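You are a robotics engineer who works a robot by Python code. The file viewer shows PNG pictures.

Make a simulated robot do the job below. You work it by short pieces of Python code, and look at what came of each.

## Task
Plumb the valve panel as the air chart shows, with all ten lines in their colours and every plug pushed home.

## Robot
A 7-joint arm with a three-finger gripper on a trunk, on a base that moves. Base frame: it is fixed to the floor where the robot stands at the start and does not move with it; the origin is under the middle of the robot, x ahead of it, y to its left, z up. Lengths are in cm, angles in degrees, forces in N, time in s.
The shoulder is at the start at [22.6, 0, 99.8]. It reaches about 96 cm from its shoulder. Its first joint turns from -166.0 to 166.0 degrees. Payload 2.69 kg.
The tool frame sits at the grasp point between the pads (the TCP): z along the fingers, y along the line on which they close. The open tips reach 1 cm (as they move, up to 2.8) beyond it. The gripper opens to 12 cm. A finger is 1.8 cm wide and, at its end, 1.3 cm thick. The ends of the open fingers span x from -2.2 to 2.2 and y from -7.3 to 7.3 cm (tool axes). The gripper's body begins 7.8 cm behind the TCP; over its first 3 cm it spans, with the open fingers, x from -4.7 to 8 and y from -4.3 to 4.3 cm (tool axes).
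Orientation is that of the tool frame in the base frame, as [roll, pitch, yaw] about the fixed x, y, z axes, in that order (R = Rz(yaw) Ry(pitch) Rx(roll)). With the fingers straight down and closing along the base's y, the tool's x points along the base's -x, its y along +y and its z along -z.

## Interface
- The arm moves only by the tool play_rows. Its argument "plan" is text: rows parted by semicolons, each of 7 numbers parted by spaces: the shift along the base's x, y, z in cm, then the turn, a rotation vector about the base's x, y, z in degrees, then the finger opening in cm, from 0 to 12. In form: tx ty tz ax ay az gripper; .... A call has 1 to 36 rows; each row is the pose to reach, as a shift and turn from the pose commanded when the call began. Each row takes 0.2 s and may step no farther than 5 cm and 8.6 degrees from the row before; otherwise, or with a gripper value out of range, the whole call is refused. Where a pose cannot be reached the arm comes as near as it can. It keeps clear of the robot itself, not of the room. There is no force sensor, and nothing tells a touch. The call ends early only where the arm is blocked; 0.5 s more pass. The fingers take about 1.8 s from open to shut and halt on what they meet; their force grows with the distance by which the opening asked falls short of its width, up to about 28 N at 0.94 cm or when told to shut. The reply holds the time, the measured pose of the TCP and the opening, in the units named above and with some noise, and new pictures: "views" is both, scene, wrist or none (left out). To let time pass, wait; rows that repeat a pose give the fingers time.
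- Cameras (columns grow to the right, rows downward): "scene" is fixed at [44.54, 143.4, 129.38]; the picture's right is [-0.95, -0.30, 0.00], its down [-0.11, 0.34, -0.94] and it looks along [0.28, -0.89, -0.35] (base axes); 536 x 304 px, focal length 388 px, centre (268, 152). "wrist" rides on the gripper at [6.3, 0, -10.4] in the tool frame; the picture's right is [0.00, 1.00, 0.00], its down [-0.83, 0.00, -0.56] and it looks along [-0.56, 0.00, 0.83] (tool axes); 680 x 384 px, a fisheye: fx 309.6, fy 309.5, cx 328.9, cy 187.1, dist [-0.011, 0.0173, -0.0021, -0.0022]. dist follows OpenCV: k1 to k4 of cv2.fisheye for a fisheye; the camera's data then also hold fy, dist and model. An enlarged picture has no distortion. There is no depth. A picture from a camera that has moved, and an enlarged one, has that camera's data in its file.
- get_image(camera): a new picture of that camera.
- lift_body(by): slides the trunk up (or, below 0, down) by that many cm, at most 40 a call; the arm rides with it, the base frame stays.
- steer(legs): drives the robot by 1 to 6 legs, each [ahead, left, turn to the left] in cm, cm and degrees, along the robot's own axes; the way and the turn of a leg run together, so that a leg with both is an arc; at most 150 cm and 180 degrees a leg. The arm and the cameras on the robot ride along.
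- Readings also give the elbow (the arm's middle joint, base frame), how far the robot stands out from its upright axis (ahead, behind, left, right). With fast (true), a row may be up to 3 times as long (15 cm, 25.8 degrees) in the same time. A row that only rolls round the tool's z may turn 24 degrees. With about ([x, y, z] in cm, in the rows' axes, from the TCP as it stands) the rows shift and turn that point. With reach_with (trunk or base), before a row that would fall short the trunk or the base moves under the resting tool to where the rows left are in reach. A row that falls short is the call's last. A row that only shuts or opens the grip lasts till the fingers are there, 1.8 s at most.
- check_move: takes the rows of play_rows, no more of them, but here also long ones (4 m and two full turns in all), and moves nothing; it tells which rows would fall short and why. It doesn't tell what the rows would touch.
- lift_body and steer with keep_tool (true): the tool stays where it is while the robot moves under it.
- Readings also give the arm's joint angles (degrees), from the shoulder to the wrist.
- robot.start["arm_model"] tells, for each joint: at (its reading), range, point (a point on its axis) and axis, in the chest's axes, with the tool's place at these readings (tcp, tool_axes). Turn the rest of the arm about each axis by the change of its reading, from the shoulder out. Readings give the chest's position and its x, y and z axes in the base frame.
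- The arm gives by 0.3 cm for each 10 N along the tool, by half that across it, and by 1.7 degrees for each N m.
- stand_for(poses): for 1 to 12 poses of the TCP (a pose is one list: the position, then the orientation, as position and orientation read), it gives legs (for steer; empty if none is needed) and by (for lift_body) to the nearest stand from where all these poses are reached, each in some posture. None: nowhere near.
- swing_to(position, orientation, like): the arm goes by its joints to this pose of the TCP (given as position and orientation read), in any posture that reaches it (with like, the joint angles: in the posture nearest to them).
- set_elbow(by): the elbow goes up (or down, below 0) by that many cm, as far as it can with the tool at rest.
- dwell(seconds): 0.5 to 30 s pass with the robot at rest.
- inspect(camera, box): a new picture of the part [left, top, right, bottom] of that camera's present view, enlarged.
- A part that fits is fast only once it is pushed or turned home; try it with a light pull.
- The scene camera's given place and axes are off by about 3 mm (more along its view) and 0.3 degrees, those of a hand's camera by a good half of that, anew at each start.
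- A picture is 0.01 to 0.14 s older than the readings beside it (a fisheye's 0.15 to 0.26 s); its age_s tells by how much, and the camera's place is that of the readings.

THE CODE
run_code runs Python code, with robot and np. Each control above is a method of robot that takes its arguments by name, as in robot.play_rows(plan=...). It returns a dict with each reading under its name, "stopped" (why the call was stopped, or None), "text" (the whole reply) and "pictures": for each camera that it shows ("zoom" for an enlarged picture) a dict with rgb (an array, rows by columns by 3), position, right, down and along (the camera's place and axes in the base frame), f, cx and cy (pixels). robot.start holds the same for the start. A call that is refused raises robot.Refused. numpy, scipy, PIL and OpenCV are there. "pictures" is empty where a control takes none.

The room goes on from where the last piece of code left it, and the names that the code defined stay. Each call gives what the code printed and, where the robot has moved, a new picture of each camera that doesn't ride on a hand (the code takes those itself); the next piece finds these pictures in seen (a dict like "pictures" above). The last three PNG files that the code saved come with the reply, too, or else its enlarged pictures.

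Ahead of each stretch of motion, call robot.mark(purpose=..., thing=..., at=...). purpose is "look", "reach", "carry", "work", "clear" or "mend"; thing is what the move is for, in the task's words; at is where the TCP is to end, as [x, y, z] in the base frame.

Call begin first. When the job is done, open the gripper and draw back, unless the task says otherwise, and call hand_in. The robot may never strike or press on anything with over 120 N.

Request:
begin()

```text
The code runs in /workdir/runs/start0.
time: 0.0
position: [43.43, 24.42, 114.79]
orientation: [180.0, 0.1, 179.9]
finger_gap: 12.0
joint angles: [17.3, 121.7, -48.4, 103.6, -44.6, 115.2, -70.7]
elbow: [51.49, -5.96, 120.98]
trunk travel left (down, up): [-57.5, 3.8]
robot x, y, heading: [0.19, 0.19, -0.1]
stands out: [59.0, 30.6, 32.5, 30.6]
chest position: [12.48, -0.02, 99.84]
chest axes: [[1.0, 0.0, 0.0], [0.0, 1.0, 0.0], [0.0, 0.0, 1.0]]
at 0 s; pictures: scene
```

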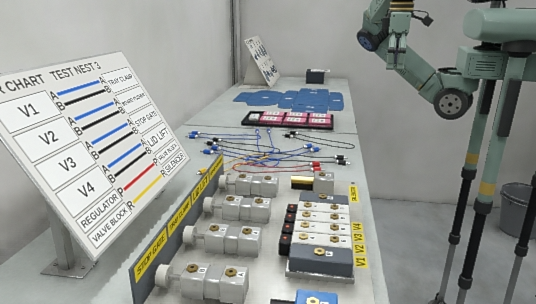

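```python
import numpy as np, json
from PIL import Image
print({k:(v if k not in('pictures','text') else None) for k,v in robot.start.items()})
print(robot.start['text'])
r=robot.get_image(camera='wrist')
p=r['pictures']['wrist']
print({k:v for k,v in p.items() if k!='rgb'})
Image.fromarray(p['rgb']).resize((1360,768),Image.LANCZOS).save('w.png')
r=robot.inspect(camera='scene',box=[0,40,200,280])
print(r['text'])
z=r['pictures']['zoom']; print({k:v for k,v in z.items() if k!='rgb'}, z['rgb'].shape)
Image.fromarray(z['rgb']).save('chart.png')
r=robot.inspect(camera='scene',box=[130,110,390,304])
z=r['pictures']['zoom']; print({k:v for k,v in z.items() if k!='rgb'}, z['rgb'].shape)
Image.fromarray(z['rgb']).save('panel.png')
```

```text
{'stopped': None, 'text': None, 'time': 0.0, 'position': [43.43, 24.42, 114.79], 'orientation': [180.0, 0.1, 179.9], 'finger_gap': 12.0, 'joint angles': [17.3, 121.7, -48.4, 103.6, -44.6, 115.2, -70.7], 'elbow': [51.49, -5.96, 120.98], 'trunk travel left (down, up)': [-57.5, 3.8], 'robot x, y, heading': [0.19, 0.19, -0.1], 'stands out': [59.0, 30.6, 32.5, 30.6], 'chest position': [12.48, -0.02, 99.84], 'chest axes': [[1.0, 0.0, 0.0], [0.0, 1.0, 0.0], [0.0, 0.0, 1.0]], 'pictures': None, 'arm_model': {'at': [17.28, 121.75, -48.36, 103.55, -44.65, 115.16, -70.72], 'range': [[-164.0, 164.0], [-66.0, 124.0], [-147.0, 147.0], [2.0, 147.0], [-164.0, 164.0], [-115.0, 115.0], [-172.0, 172.0]], 'point': [[10.0, 0.0, 10.0], [10.0, 0.0, 0.0], [18.77, -2.73, 5.68], [38.84, -6.21, 20.94], [38.09, 3.44, 28.11], [30.77, 24.34, 38.54], [30.77, 24.35, 31.54]], 'axis': [[0.0, 0.0, -1.0], [-0.297, -0.9549, 0.0], [0.812, -0.2526, 0.5262], [-0.5729, -0.5176, 0.6355], [-0.299, 0.8539, 0.426], [-0.9439, -0.3303, -0.0004], [0.0001, 0.0009, -1.0]], 'slides': [False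, False, False, False, False, False, False], 'tcp': [30.77, 24.36, 15.0], 'tool_axes': [[-1.0, -0.0001, -0.0001], [-0.0001, 1.0, 0.0009], [0.0001, 0.0009, -1.0]]}}
time: 0.0
position: [43.43, 24.42, 114.79]
orientation: [180.0, 0.1, 179.9]
finger_gap: 12.0
joint angles: [17.3, 121.7, -48.4, 103.6, -44.6, 115.2, -70.7]
elbow: [51.49, -5.96, 120.98]
trunk travel left (down, up): [-57.5, 3.8]
robot x, y, heading: [0.19, 0.19, -0.1]
stands out: [59.0, 30.6, 32.5, 30.6]
chest position: [12.48, -0.02, 99.84]
chest axes: [[1.0, 0.0, 0.0], [0.0, 1.0, 0.0], [0.0, 0.0, 1.0]]
{'position': array([ 37.23,  24.22, 125.35]), 'right': array([-3.7e-03,  1.0e+00,  4.0e-04]), 'down': array([0.8305, 0.0029, 0.557 ]), 'along': array([ 0.557 ,  0.0023, -0.8305]), 'f': 309.6, 'cx': 328.9, 'cy': 187.1, 'fy': 309.5, 'dist': array([-0.011 ,  0.0173, -0.0021, -0.0022]), 'model': 'fisheye', 'age_s': 0.243}
1.27 times; it has an f, cx and cy of its own
{'position': array([ 44.54, 143.4 , 129.38]), 'right': array([-0.9536, -0.301 ,  0.    ]), 'down': array([-0.1066,  0.3378, -0.9352]), 'along': array([ 0.2815, -0.8918, -0.3542]), 'f': 490.9, 'cx': 339.5, 'cy': 141.9, 'age_s': 0.053} (304, 536, 3)
{'position': array([ 44.54, 143.4 , 129.38]), 'right': array([-0.9536, -0.301 ,  0.    ]), 'down': array([-0.1066,  0.3378, -0.9352]), 'along': array([ 0.2815, -0.8918, -0.3542]), 'f': 607.4, 'cx': 280.5, 'cy': 65.8, 'age_s': 0.053} (304, 536, 3)
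at 0 s; pictures: w.png, chart.png, panel.png
```

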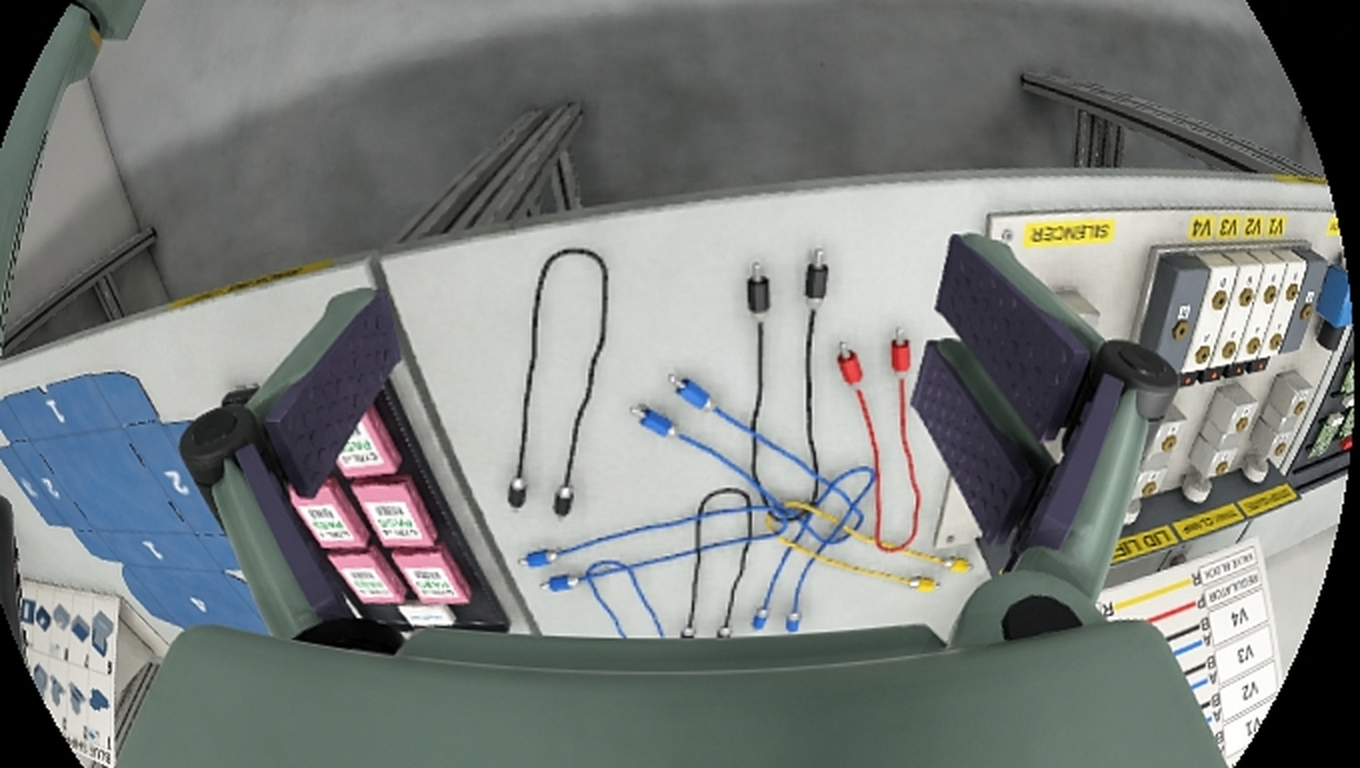

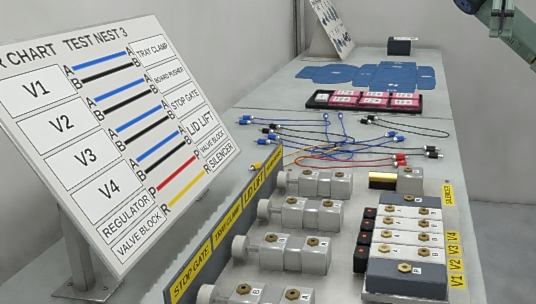

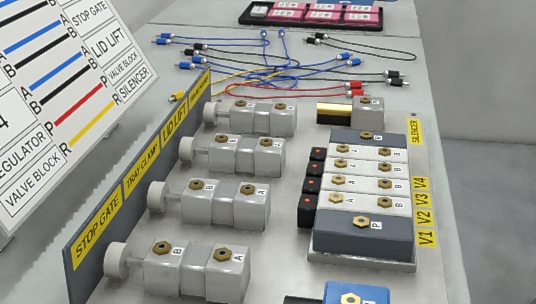

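```python
def zoom(cam,box,name=None,up=1):
    r=robot.inspect(camera=cam,box=box)
    z=r['pictures']['zoom']
    if name:
        im=Image.fromarray(z['rgb'])
        if up!=1: im=im.resize((int(im.width*up),int(im.height*up)),Image.LANCZOS)
        im.save(name)
    return z
z1=zoom('scene',[40,50,190,170],'a.png',2)
z2=zoom('scene',[60,130,200,260],'b.png',2)
z3=zoom('scene',[130,150,290,304],'c.png',2)
```

```text
at 0 s; pictures: a.png, b.png, c.png
```

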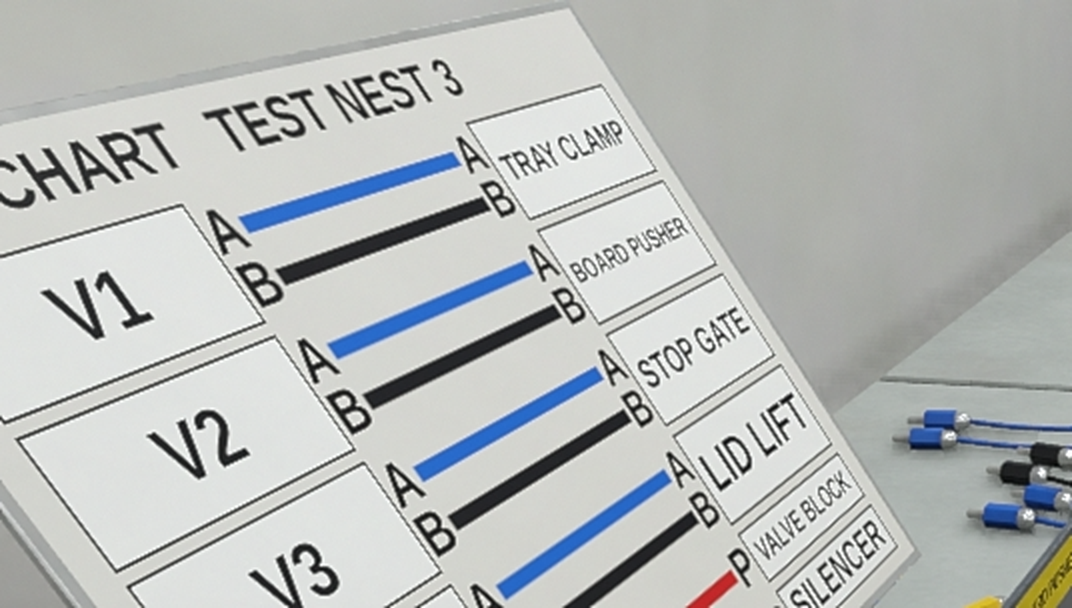

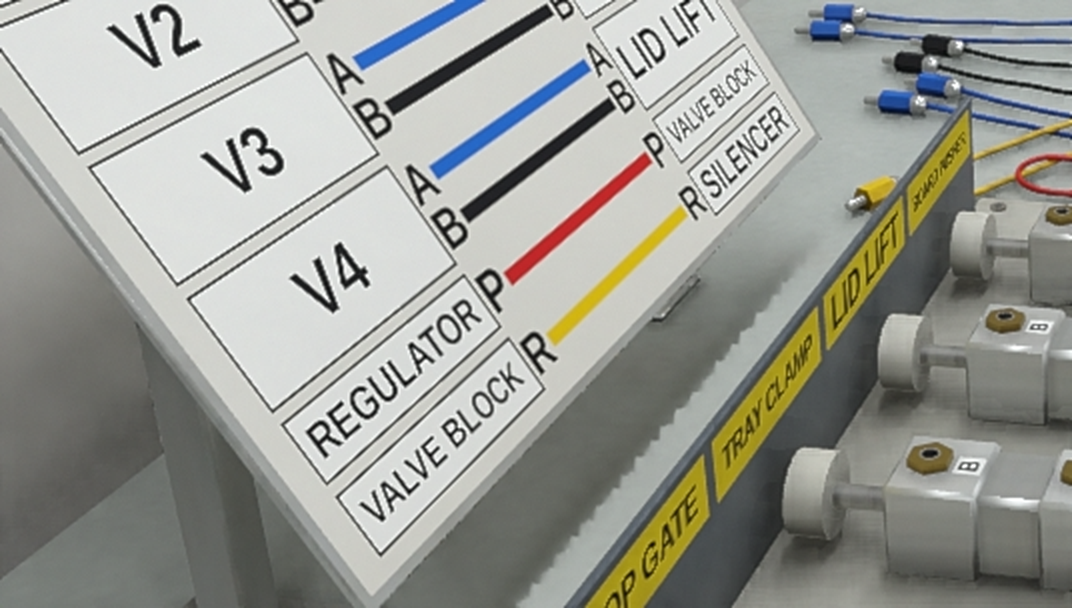

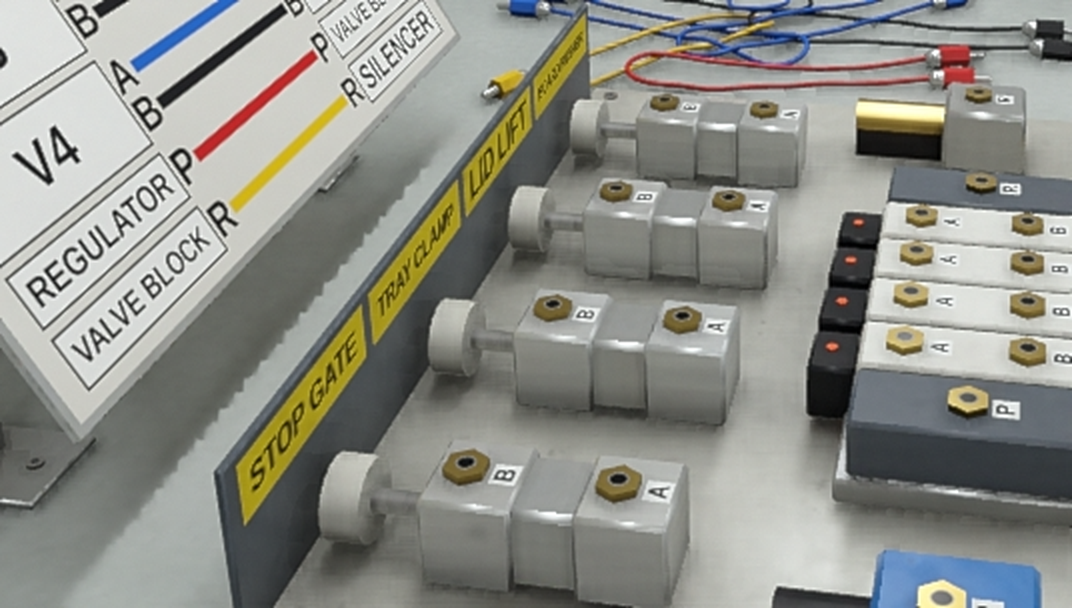

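```python
z1=zoom('scene',[270,165,380,304],'a.png',2)
z2=zoom('scene',[180,120,270,175],'b.png',2)
z3=zoom('scene',[265,120,355,175],'c.png',2)
```

```text
at 0 s; pictures: a.png, b.png, c.png
```

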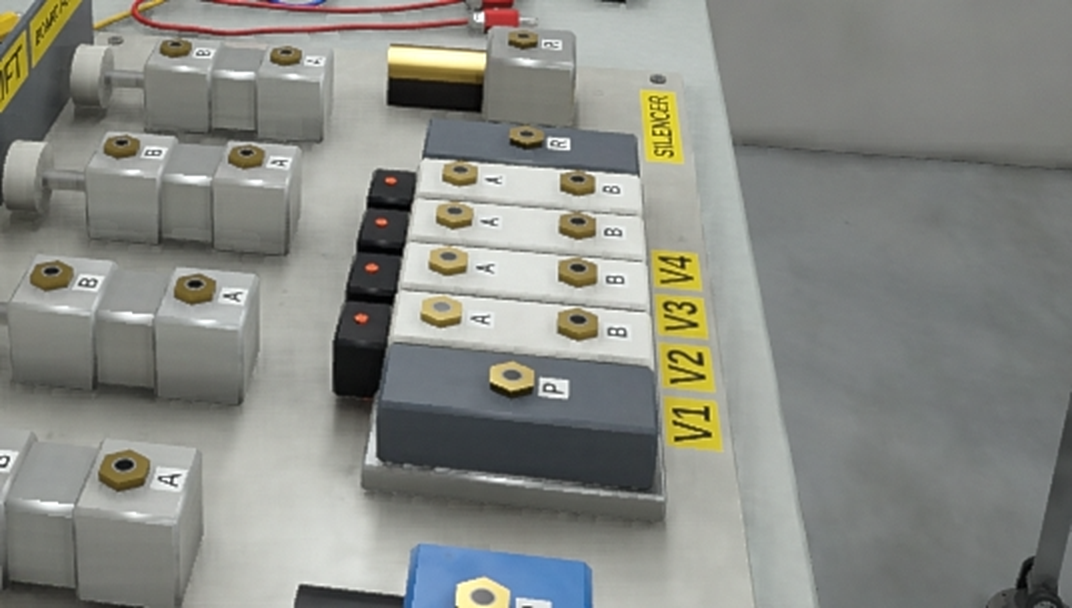

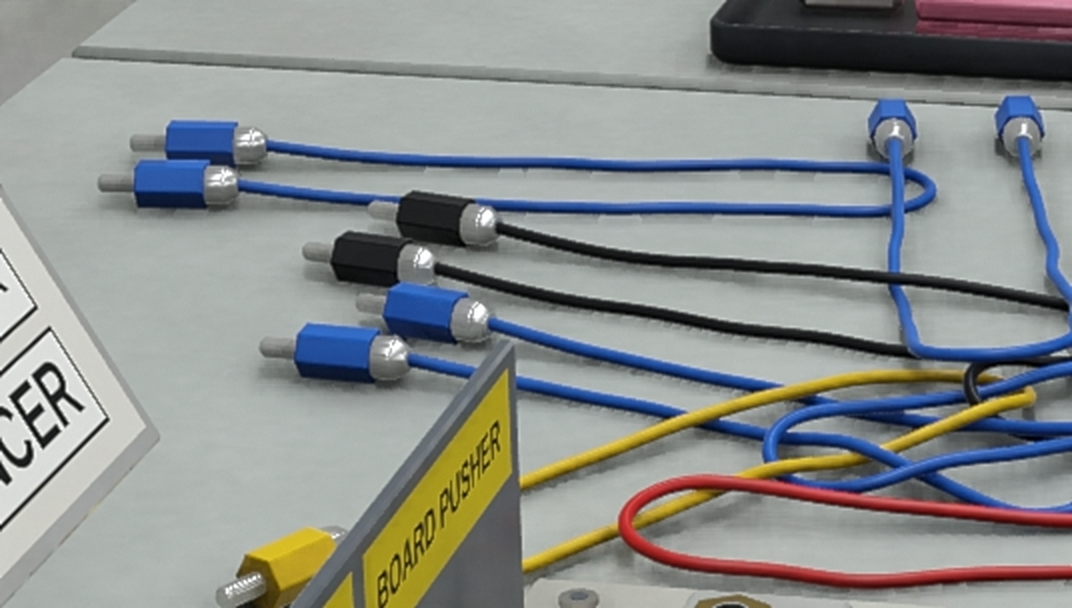

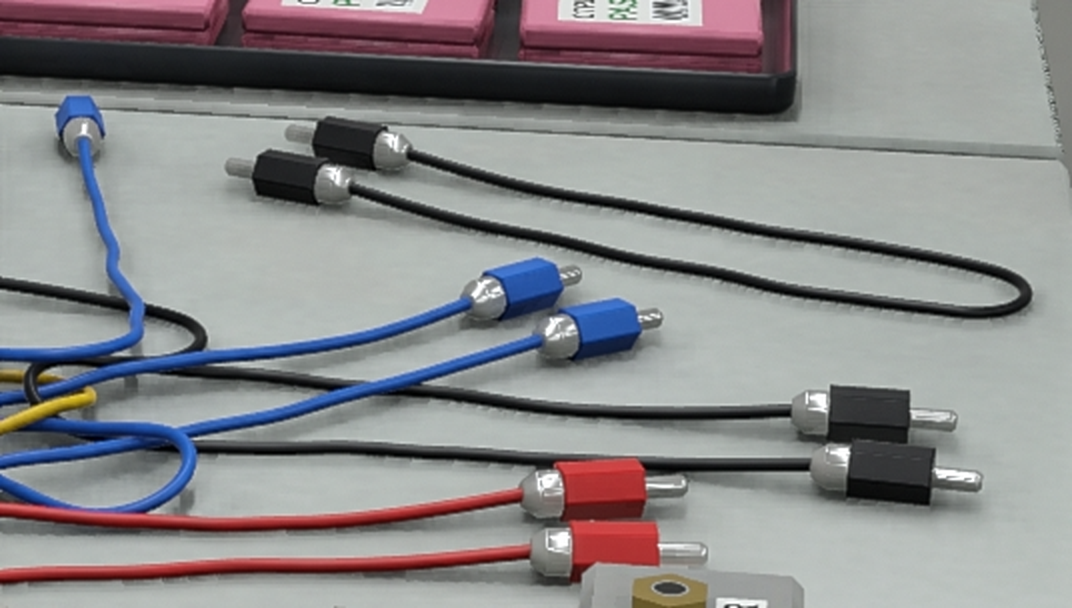

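```python
z1=zoom('wrist',[240,110,480,330],'a.png',2)
print({k:v for k,v in z1.items() if k!='rgb'},z1['rgb'].shape)
z2=zoom('wrist',[365,115,465,195],'b.png',2)
z3=zoom('wrist',[540,90,680,260],'c.png',2)
```

```text
{'position': array([ 37.23,  24.22, 125.35]), 'right': array([-3.7e-03,  1.0e+00,  4.0e-04]), 'down': array([0.8305, 0.0029, 0.557 ]), 'along': array([ 0.557 ,  0.0023, -0.8305]), 'f': 756.5, 'cx': 241.8, 'cy': 237.8, 'age_s': 0.243} (680, 680, 3)
at 0 s; pictures: a.png, b.png, c.png
```

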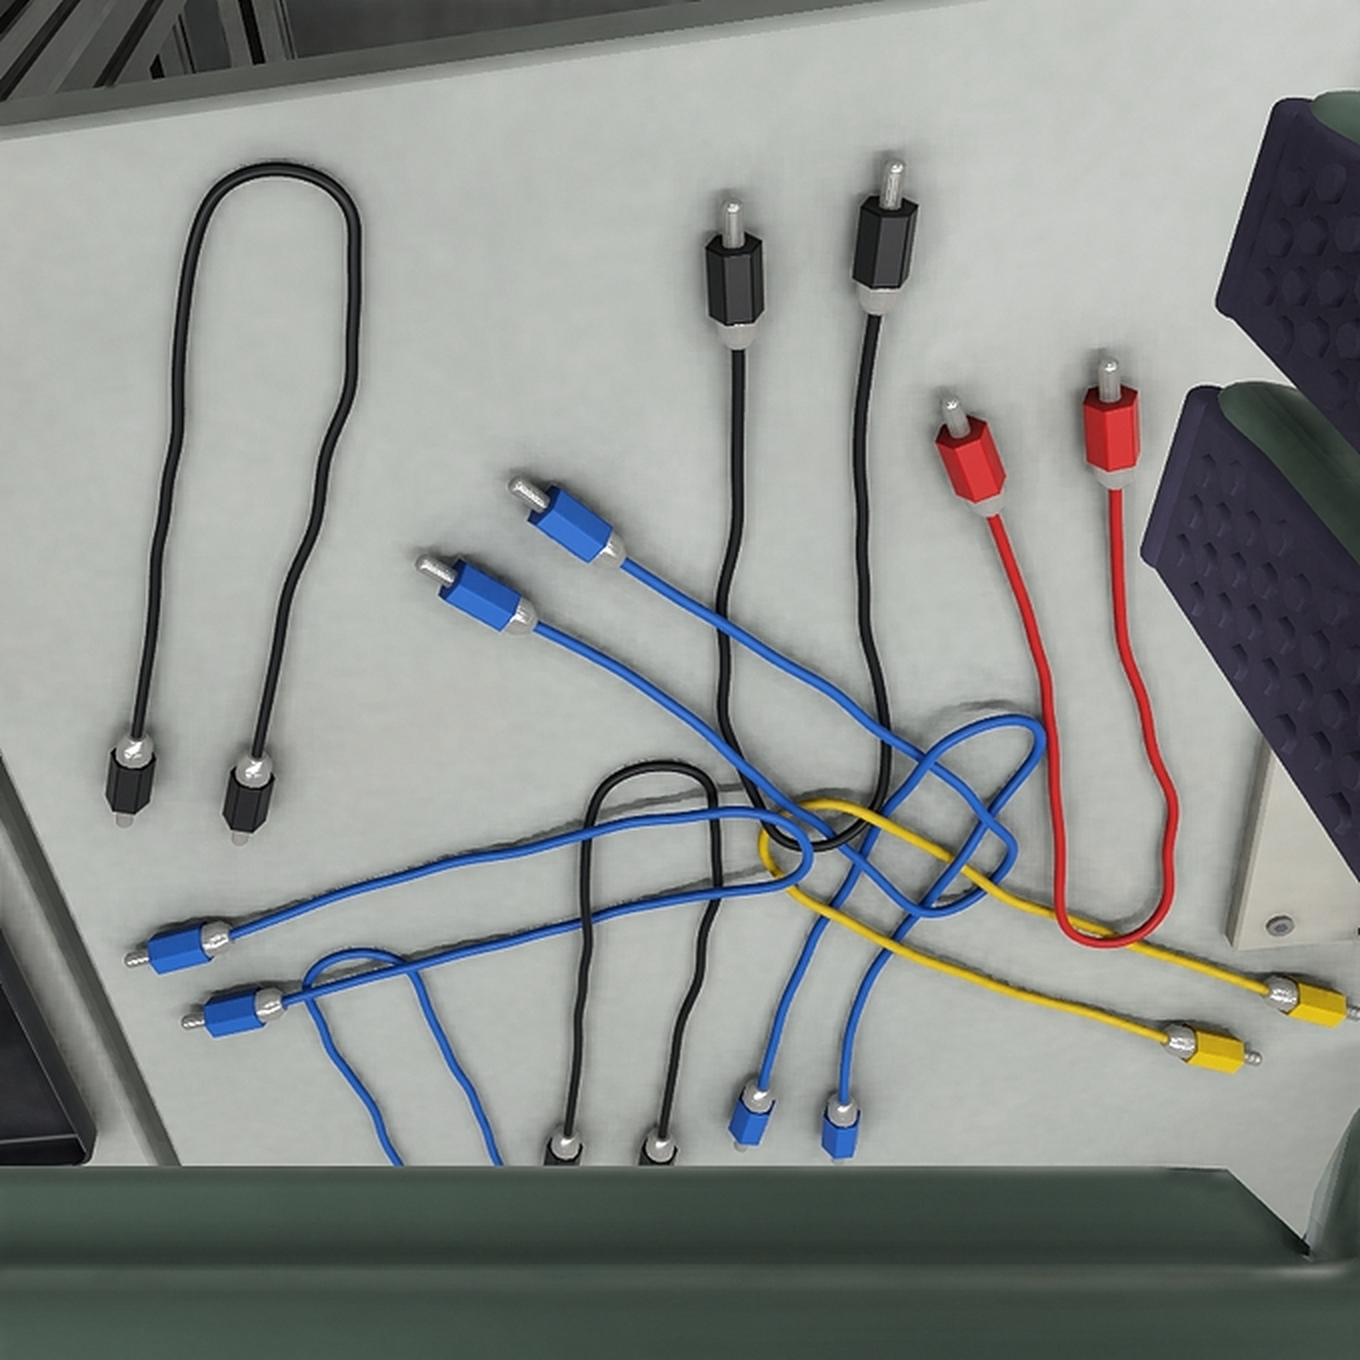

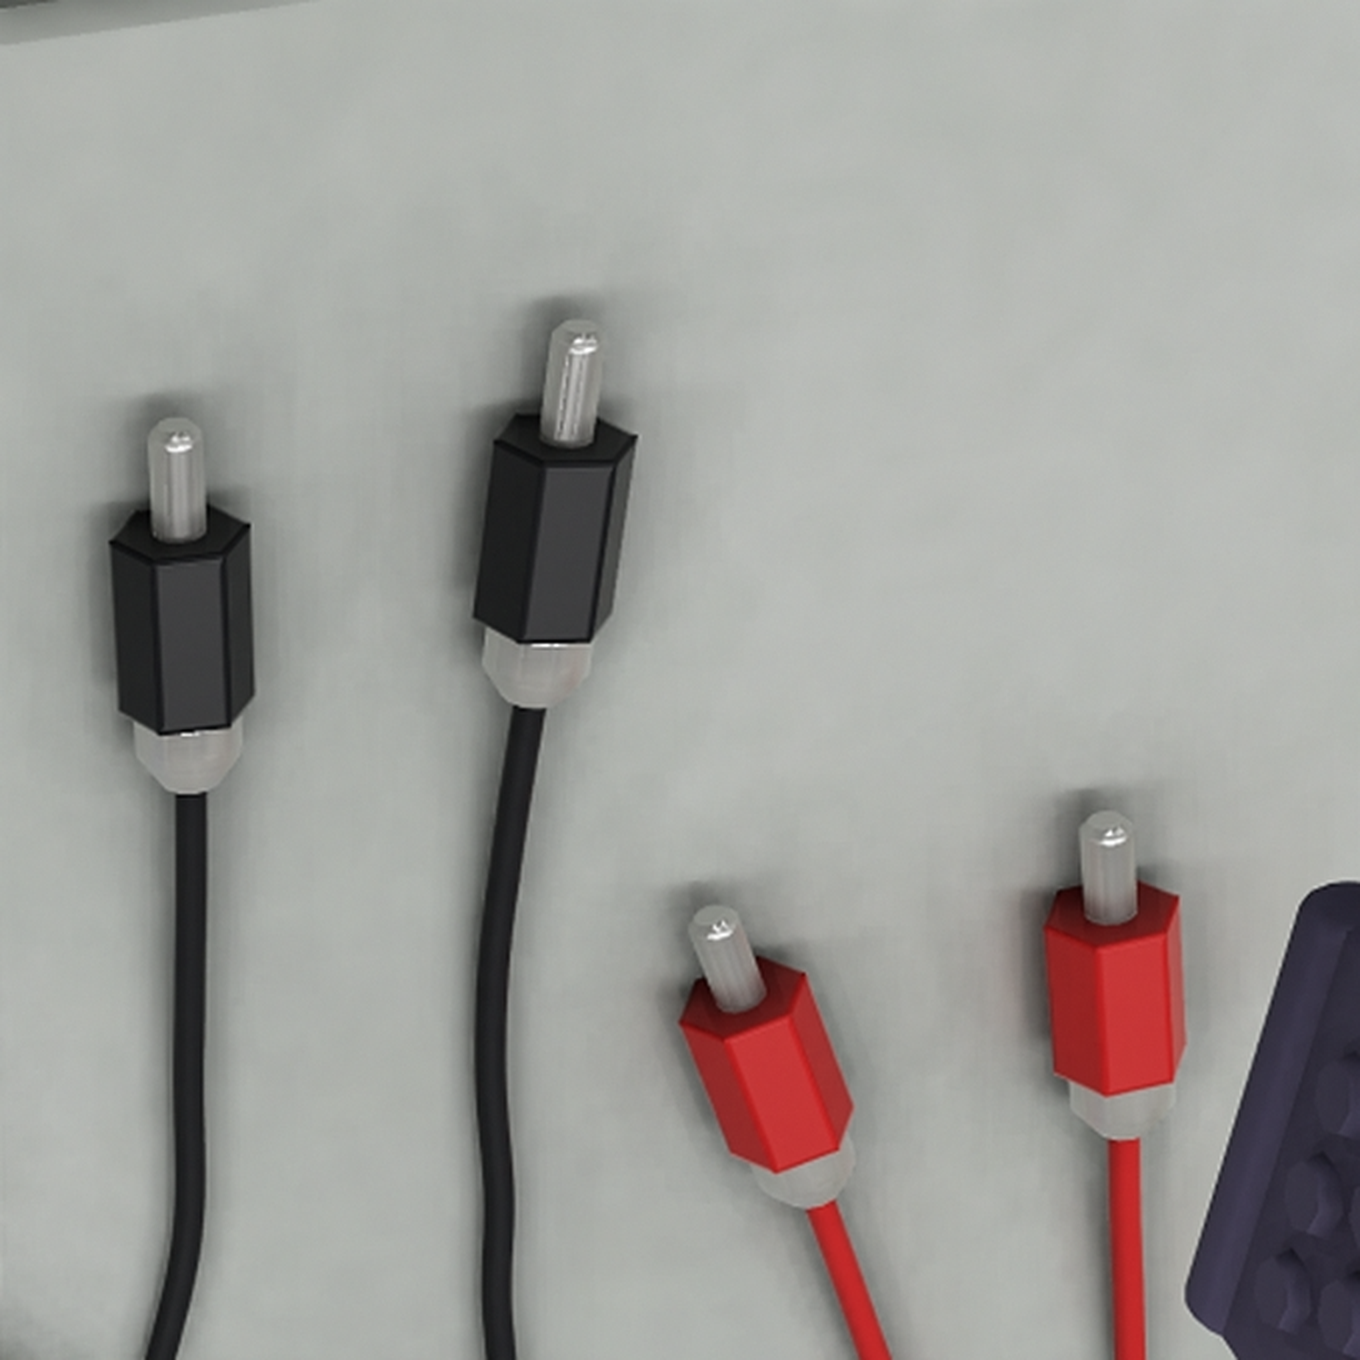

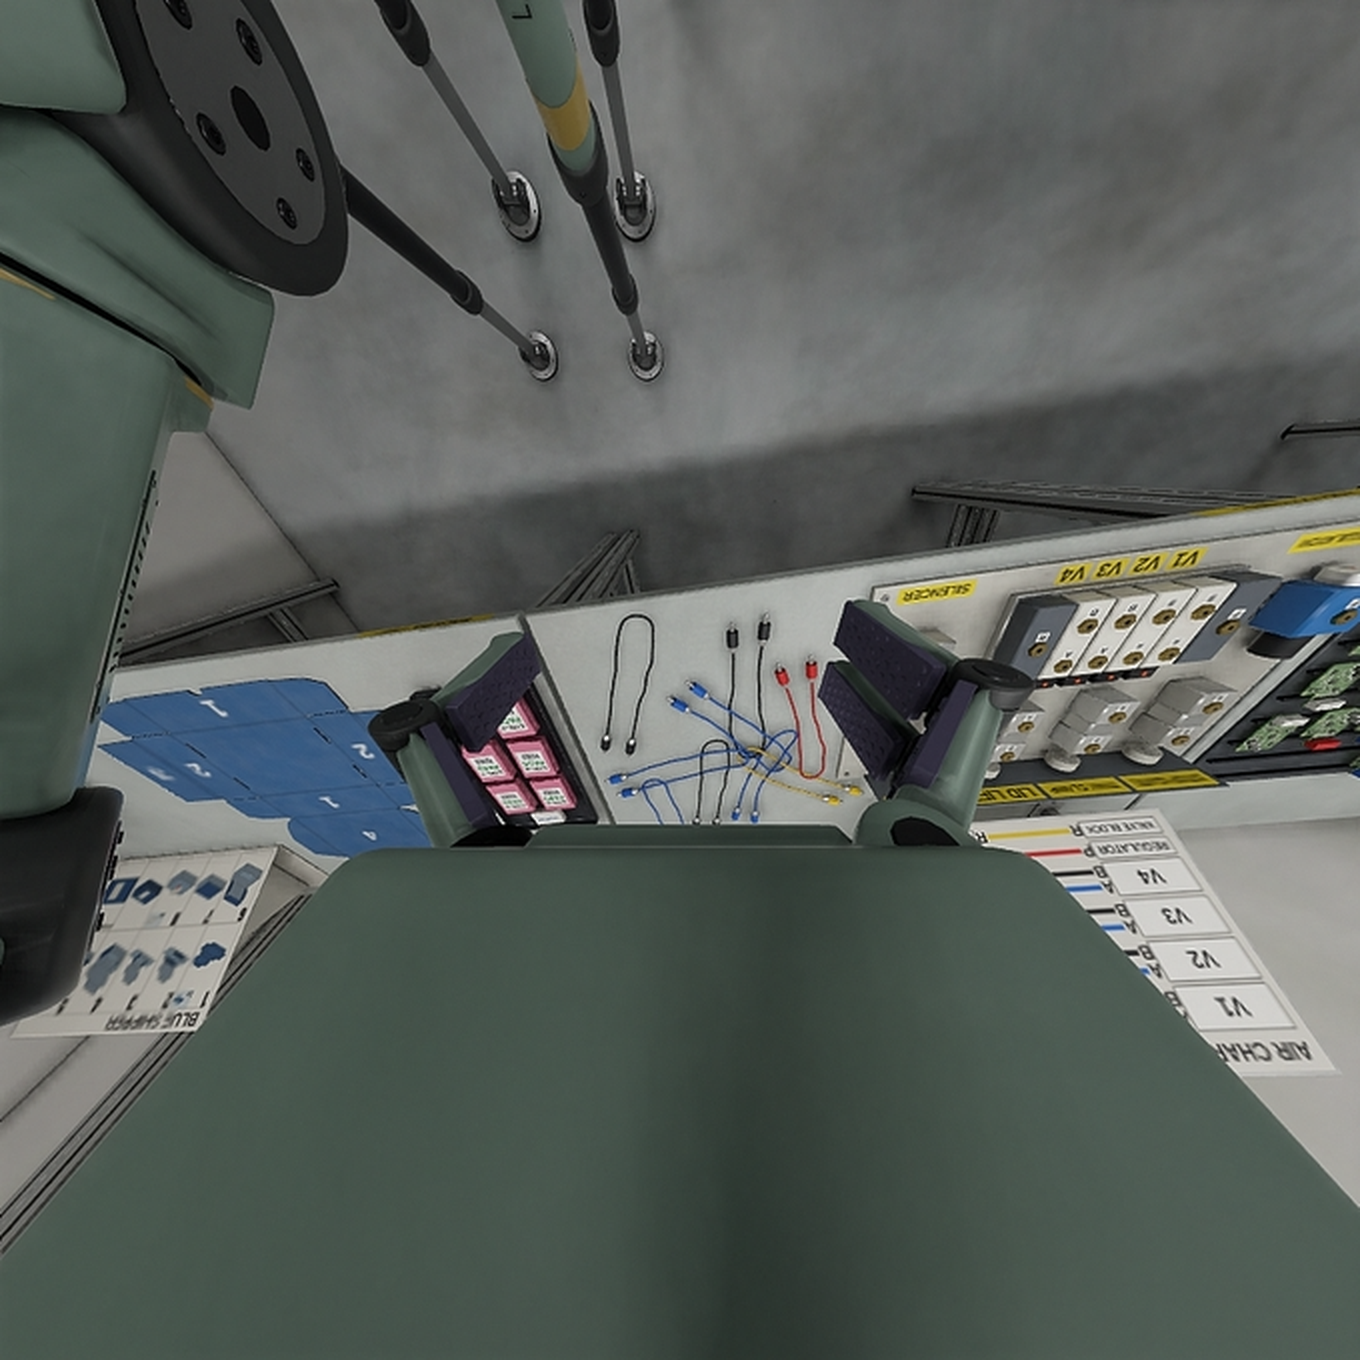

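```python
import cv2
from scipy.spatial.transform import Rotation as Rot
def meta(z): return {k:v for k,v in z.items() if k!='rgb'}
def ray(p,u,v):
    if p.get('model')=='fisheye':
        K=np.array([[p['f'],0,p['cx']],[0,p['fy'],p['cy']],[0,0,1.]])
        x=(u-p['cx'])/p['f']; y=(v-p['cy'])/p['fy']; td=np.hypot(x,y); th=td
        k=p['dist']
        for i in range(20):
            th-= (th*(1+k[0]*th**2+k[1]*th**4+k[2]*th**6+k[3]*th**8)-td)/(1+3*k[0]*th**2+5*k[1]*th**4+7*k[2]*th**6+9*k[3]*th**8)
        s=np.sin(th)/max(td,1e-9)
        d=x*s*p['right']+y*s*p['down']+np.cos(th)*p['along']
    else:
        d=(u-p['cx'])/p['f']*p['right']+(v-p['cy'])/p['f']*p['down']+p['along']
    return np.array(p['position'],float),d/np.linalg.norm(d)
def proj(p,X):
    d=np.array(X,float)-p['position']; x,y,z=d@p['right'],d@p['down'],d@p['along']
    if p.get('model')=='fisheye':
        r=np.hypot(x,y); th=np.arctan2(r,z); k=p['dist']
        td=th*(1+k[0]*th**2+k[1]*th**4+k[2]*th**6+k[3]*th**8)
        return np.array([p['cx']+p['f']*td*x/r,p['cy']+p['fy']*td*y/r])
    return np.array([p['cx']+p['f']*x/z,p['cy']+p['f']*y/z])
def tri(rays):
    A=np.zeros((3,3));b=np.zeros(3)
    for o,d in rays:
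        M=np.eye(3)-np.outer(d,d);A+=M;b+=M@o
    X=np.linalg.solve(A,b)
    return X,[np.linalg.norm(np.cross(X-o,d)) for o,d in rays]
def onz(p,u,v,z):
    o,d=ray(p,u,v); return o+d*(z-o[2])/d[2]
np.set_printoptions(precision=2,suppress=True)
W0=zoom('wrist',[240,110,480,330])
SA=zoom('scene',[265,120,355,175]); SB=zoom('scene',[180,120,270,175]); SC=zoom('scene',[270,165,380,304])
for nm,s,sp,wp in [('blkA tip',SA,(956,420),(733,203)),('blkB tip',SA,(981,481),(895,162)),('red1',SA,(686,486),(950,398)),('red2',SA,(706,551),(1108,358)),
   ('blu',SA,(580,273),(420,560)),('blu2',SA,(661,317),(512,483)),('blkL',SA,(287,132),(123,825)),('blkL2',SA,(227,167),(240,842)),('yel',SB,(222,595),(1260,1060)),('screw',SB,(578,597),(1280,925))]:
    X,e=tri([ray(s,sp[0]/2,sp[1]/2),ray(W0,wp[0]/2,wp[1]/2)]); print(nm,X,np.round(e,2))
z=zoom('wrist',[470,100,580,300],'a.png',2); print(meta(z))
z=zoom('scene',[0,200,150,304],'b.png',2)
z=zoom('scene',[150,110,240,200],'c.png',2)
```

```text
blkA tip [54.42 31.29 85.85] [0.07 0.07]
blkB tip [53.22 35.64 85.86] [0.03 0.03]
red1 [60.68 38.45 85.94] [0.09 0.09]
red2 [59.33 42.89 86.02] [0. 0.]
blu [66.79 22.29 85.86] [0.2 0.2]
blu2 [63.8  25.24 85.8 ] [0.2 0.2]
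blkL [78.97 11.07 85.84] [0.31 0.31]
blkL2 [79.86 15.32 85.85] [0.3 0.3]
yel [92.41 56.83 86.41] [0.15 0.15]
screw [83.67 54.95 86.69] [0.11 0.11]
{'position': array([ 37.23,  24.22, 125.35]), 'right': array([-0.,  1.,  0.]), 'down': array([0.83, 0.  , 0.56]), 'along': array([ 0.56,  0.  , -0.83]), 'f': 768.3, 'cx': -280.6, 'cy': 291.6, 'age_s': 0.243}
at 0 s; pictures: a.png, b.png, c.png
```

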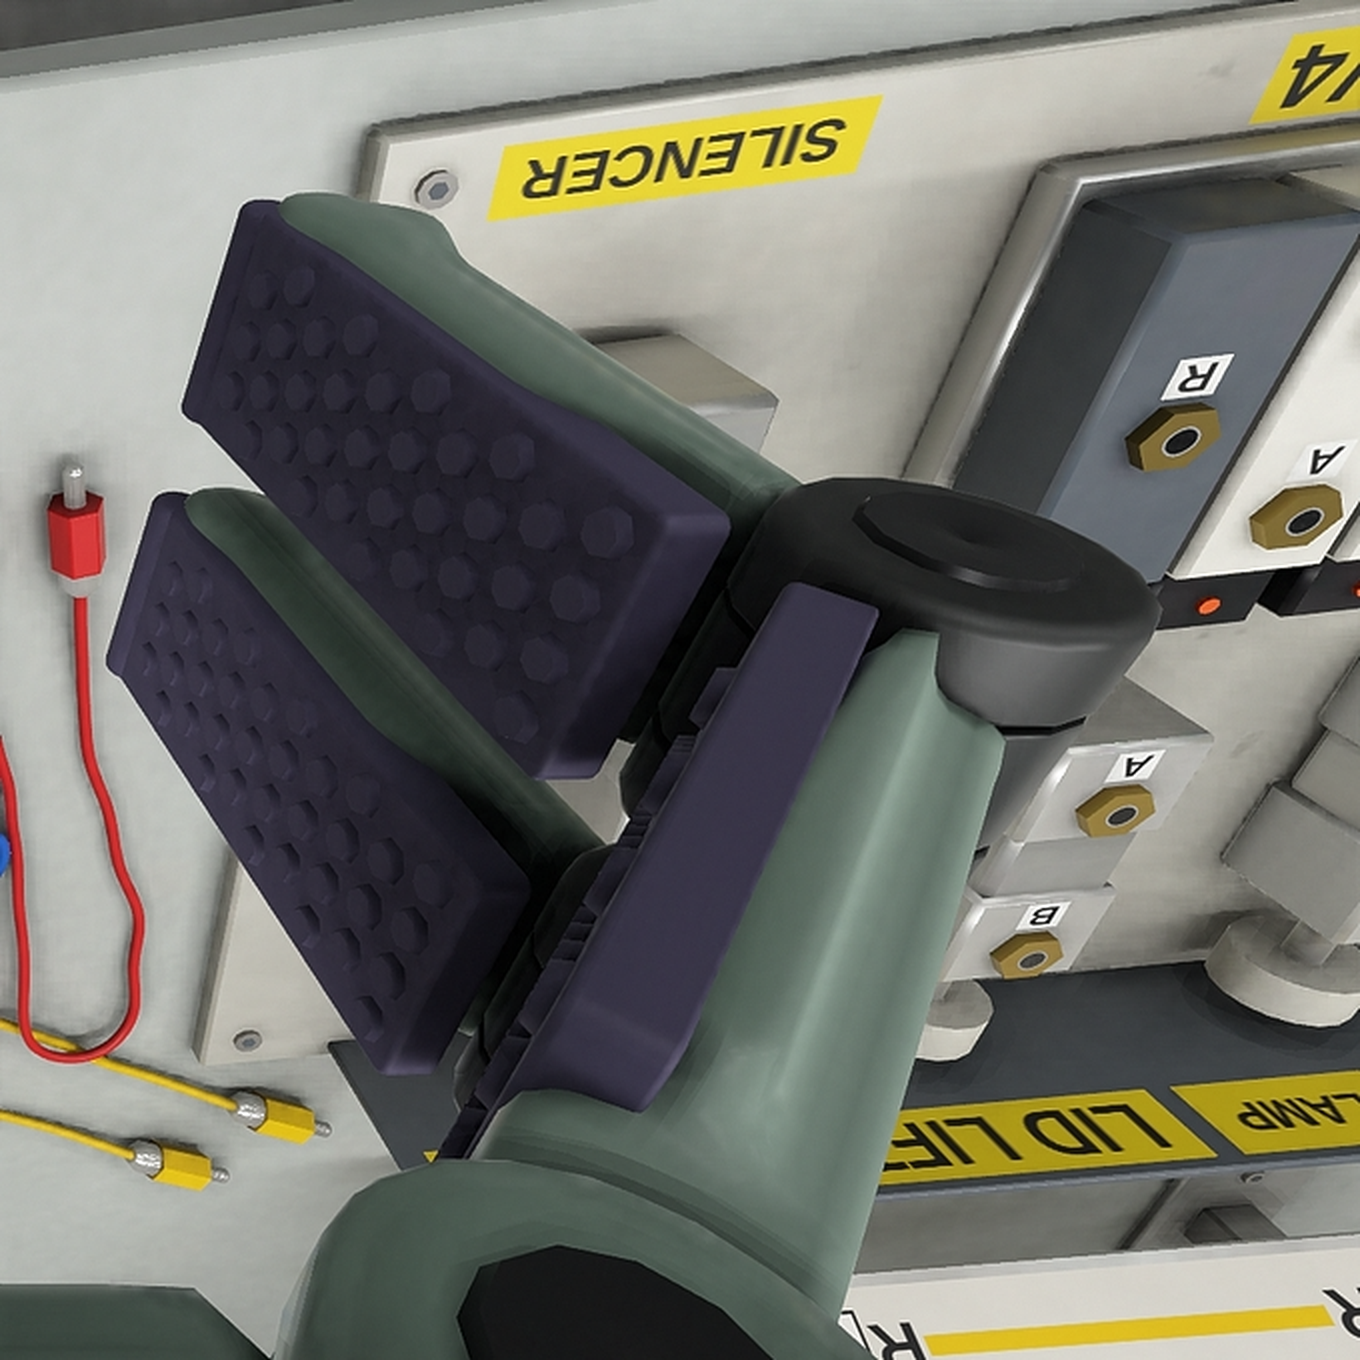

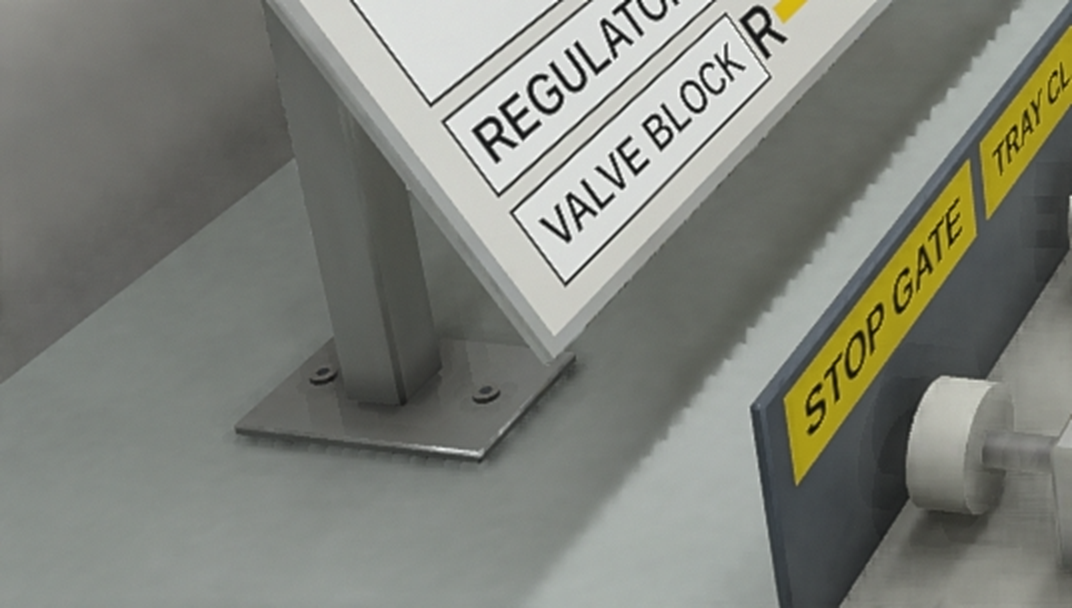

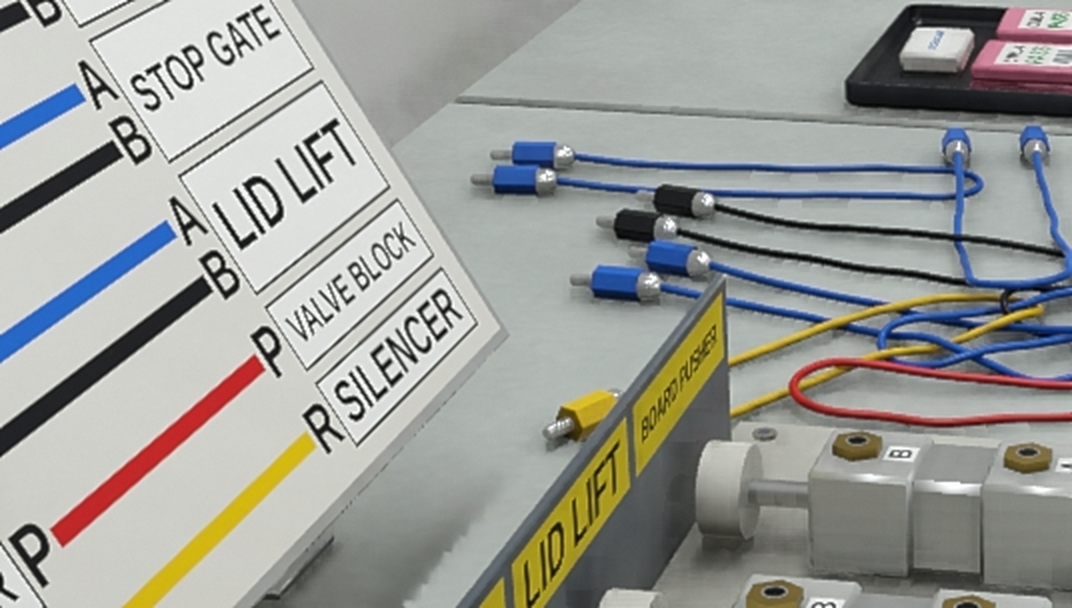

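```python
WP=zoom('wrist',[470,100,580,300])
WQ=zoom('wrist',[570,110,650,240],'a.png',2); print(meta(WQ))
SD=zoom('scene',[170,160,290,304],'b.png',2); print(meta(SD))
for nm,s,sp,wp in [('blockR',SC,(526,134),(1182,440)),('V4A',SC,(460,171),(1301,521)),('LL A',SC,(245,153),(1123,816)),('LL B',SC,(121,143),(1033,959)),('screw',SC,(657,79),(436,188)),('screw2',SC,(115,41),(247,1040))]:
    X,e=tri([ray(s,sp[0]/2,sp[1]/2),ray(WP,wp[0]/2,wp[1]/2)]); print(nm,X,np.round(e,2))
```

```text
{'position': array([ 37.23,  24.22, 125.35]), 'right': array([-0.,  1.,  0.]), 'down': array([0.83, 0.  , 0.56]), 'along': array([ 0.56,  0.  , -0.83]), 'f': 895.3, 'cx': -885.8, 'cy': 401.5, 'age_s': 0.243}
{'position': array([ 44.54, 143.4 , 129.38]), 'right': array([-0.95, -0.3 ,  0.  ]), 'down': array([-0.11,  0.34, -0.94]), 'along': array([ 0.28, -0.89, -0.35]), 'f': 818.2, 'cx': 348.2, 'cy': -16.9, 'age_s': 0.053}
blockR [55.78 68.52 90.98] [0.03 0.03]
V4A [58.14 73.17 90.97] [0.02 0.02]
LL A [68.36 74.68 91.08] [0.04 0.04]
LL B [74.46 75.52 91.1 ] [0.06 0.06]
screw [50.94 50.25 86.4 ] [0.07 0.07]
screw2 [83.7  54.96 86.63] [0.16 0.16]
at 0 s; pictures: a.png, b.png
```

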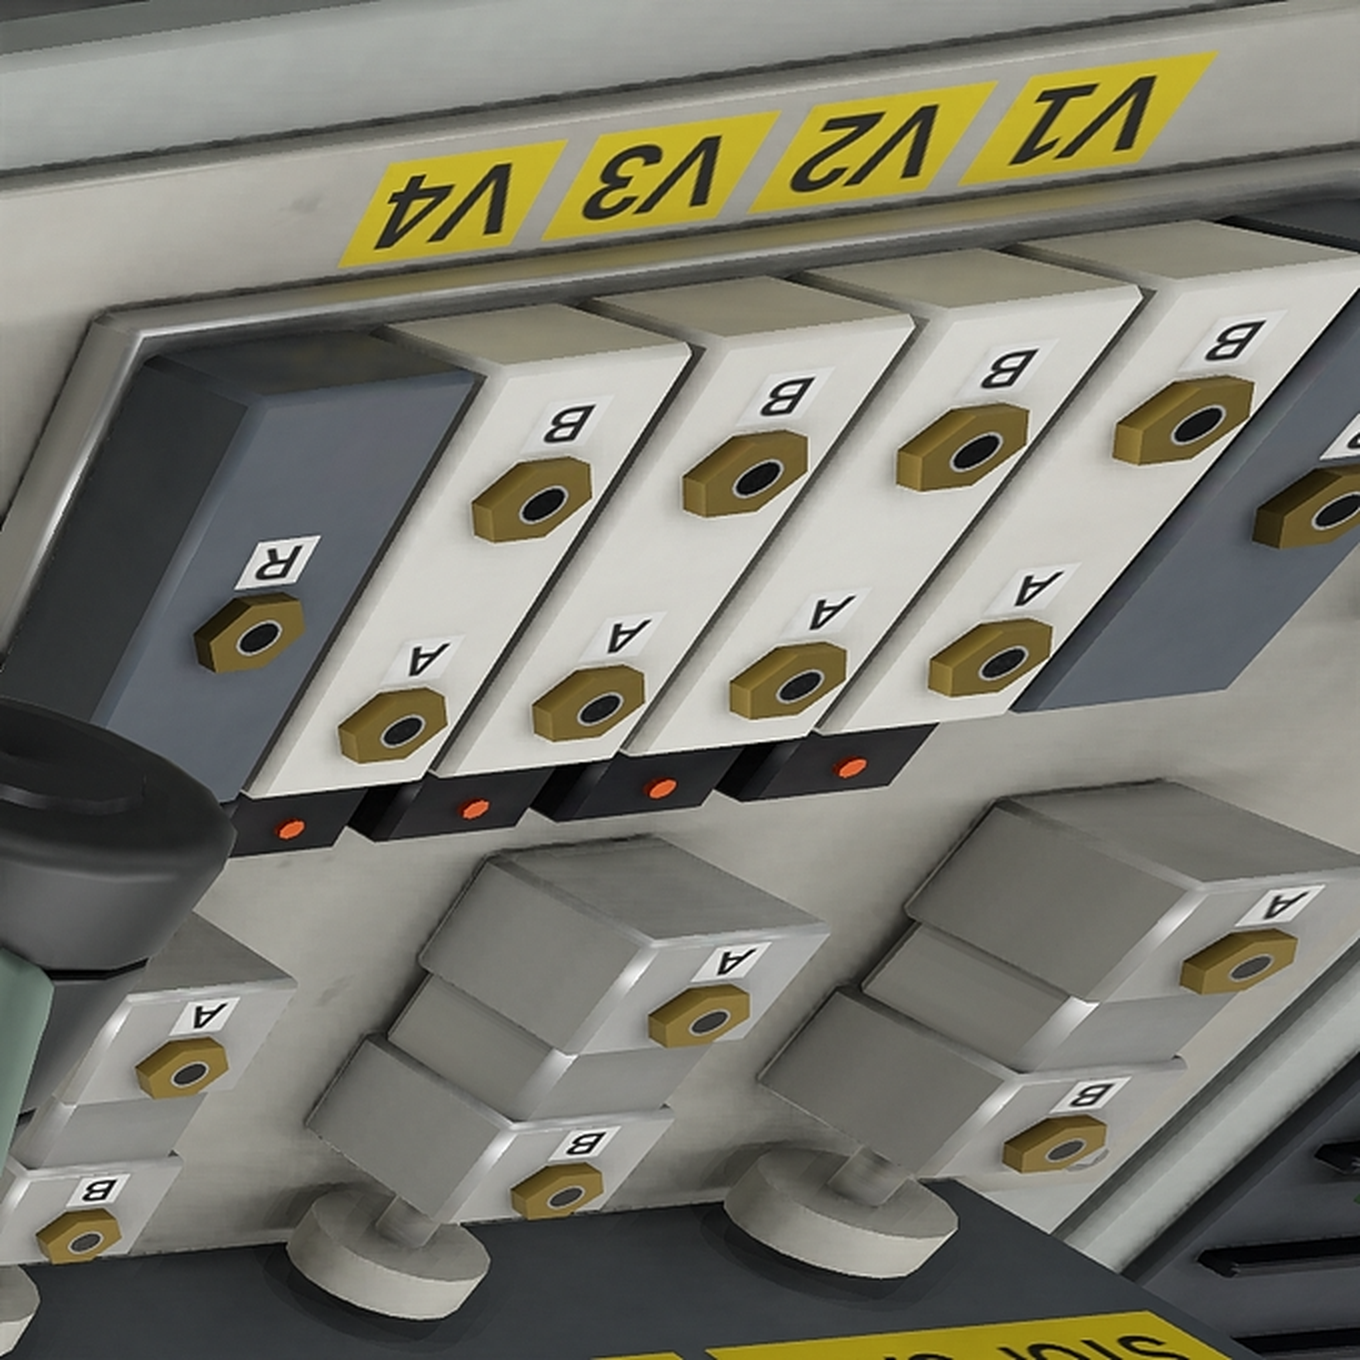

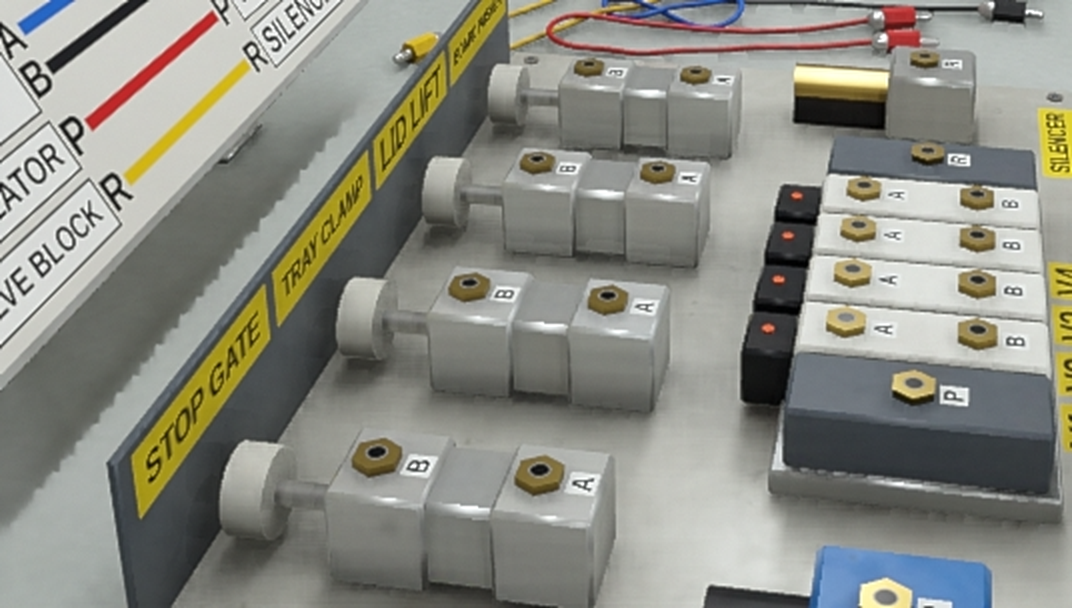

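```python
S={'VR':(927,151),'V4A':(863,185),'V4B':(977,195),'V3A':(858,226),'V3B':(978,236),'V2A':(852,270),'V2B':(978,281),'V1A':(846,319),'V1B':(978,331),'VP':(913,384),
'BPB':(589,65),'BPA':(695,72),'LLB':(537,159),'LLA':(658,169),'TCB':(469,284),'TCA':(608,297),'SGB':(377,454),'SGA':(539,471),'SIL':(925,57),'REG':(886,596)}
Q={'VR':(262,636),'V4A':(402,731),'V4B':(543,504),'V3A':(599,707),'V3B':(758,479),'V2A':(800,685),'V2B':(976,452),'V1A':(1005,662),'V1B':(1199,426),'VP':(1338,512),
'LLA':(189,1073),'LLB':(87,1242),'TCA':(708,1021),'TCB':(567,1196),'SGA':(1250,967),'SGB':(1066,1150)}
ports0={}
for k in S:
    if k in Q:
        X,e=tri([ray(SD,S[k][0]/2,S[k][1]/2),ray(WQ,Q[k][0]/2,Q[k][1]/2)]); print(k,X,np.round(e,2), onz(SD,S[k][0]/2,S[k][1]/2,91.0))
    else:
        X=onz(SD,S[k][0]/2,S[k][1]/2,91.0); print(k,X)
    ports0[k]=X
# top-down mosaic of wrist view on plane z=85.3
def ortho(p,x0,x1,y0,y1,z,s=12):
    xs=np.arange(x1,x0,-1/s); ys=np.arange(y1,y0,-1/s)
    X,Y=np.meshgrid(xs,ys,indexing='ij')
    D=np.stack([X,Y,np.full_like(X,z)],-1)-p['position']
    x,y,zz=D@p['right'],D@p['down'],D@p['along']
    if p.get('model')=='fisheye':
        r=np.hypot(x,y); th=np.arctan2(r,zz); k=p['dist']
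        td=th*(1+k[0]*th**2+k[1]*th**4+k[2]*th**6+k[3]*th**8)
        u=p['cx']+p['f']*td*x/r; v=p['cy']+p['fy']*td*y/r
    else:
        u=p['cx']+p['f']*x/zz; v=p['cy']+p['f']*y/zz; u[zz<0]=-9
    im=cv2.remap(p['rgb'],u.astype(np.float32),v.astype(np.float32),cv2.INTER_CUBIC)
    return im
def grid(im,x0,x1,y0,y1,s,step=10):
    im=im.copy()
    for x in range(int(np.ceil(x0/step))*step,int(x1)+1,step):
        r=int((x1-x)*s); cv2.line(im,(0,r),(12,r),(255,0,255),1); cv2.putText(im,str(x),(14,r+4),0,0.45,(255,0,255),1)
        for y in range(int(np.ceil(y0/step))*step,int(y1)+1,step):
            c=int((y1-y)*s); cv2.drawMarker(im,(c,r),(255,0,255),0,7,1)
    for y in range(int(np.ceil(y0/step))*step,int(y1)+1,step):
        c=int((y1-y)*s); cv2.putText(im,str(y),(c-8,im.shape[0]-5),0,0.45,(255,0,255),1)
    return im
SE=zoom('scene',[160,115,370,190])
a=grid(ortho(W0,45,125,-5,70,85.6),45,125,-5,70,12); b=grid(ortho(SE,45,125,-5,70,85.6),45,125,-5,70,12)
Image.fromarray(np.hstack([a,b])).save('a.png')
```

```text
VR [55.79 68.58 90.97] [0.03 0.03] [55.82 68.61 91.  ]
V4A [58.15 73.2  91.02] [0.01 0.01] [58.17 73.14 91.  ]
V4B [52.67 72.45 90.97] [0.03 0.03] [52.7  72.48 91.  ]
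V3A [57.52 77.18 91.02] [0.02 0.02] [57.55 77.13 91.  ]
V3B [52.06 76.41 91.02] [0.02 0.02] [52.08 76.37 91.  ]
V2A [56.93 81.15 91.06] [0.03 0.03] [56.98 81.03 91.  ]
V2B [51.46 80.35 91.04] [0.03 0.03] [51.5  80.26 91.  ]
V1A [56.31 85.11 91.09] [0.03 0.03] [56.37 84.95 91.  ]
V1B [50.87 84.32 91.08] [0.04 0.04] [50.93 84.17 91.  ]
VP [52.74 88.89 91.13] [0.06 0.06] [52.83 88.68 91.  ]
BPB [76.1  63.81 91.  ]
BPA [70.03 62.9  91.  ]
LLB [74.46 75.52 91.12] [0.08 0.08] [74.44 75.41 91.  ]
LLA [68.31 74.62 91.06] [0.07 0.07] [68.27 74.59 91.  ]
TCB [72.65 87.41 91.16] [0.04 0.04] [72.71 87.22 91.  ]
TCA [66.52 86.51 91.12] [0.03 0.03] [66.54 86.37 91.  ]
SGB [70.85 99.23 91.22] [0.03 0.03] [70.97 98.99 91.  ]
SGA [64.74 98.34 91.2 ] [0.02 0.02] [64.86 98.1  91.  ]
SIL [58.   56.91 91.  ]
REG [ 51.53 100.58  91.  ]
at 0 s; pictures: a.png
```

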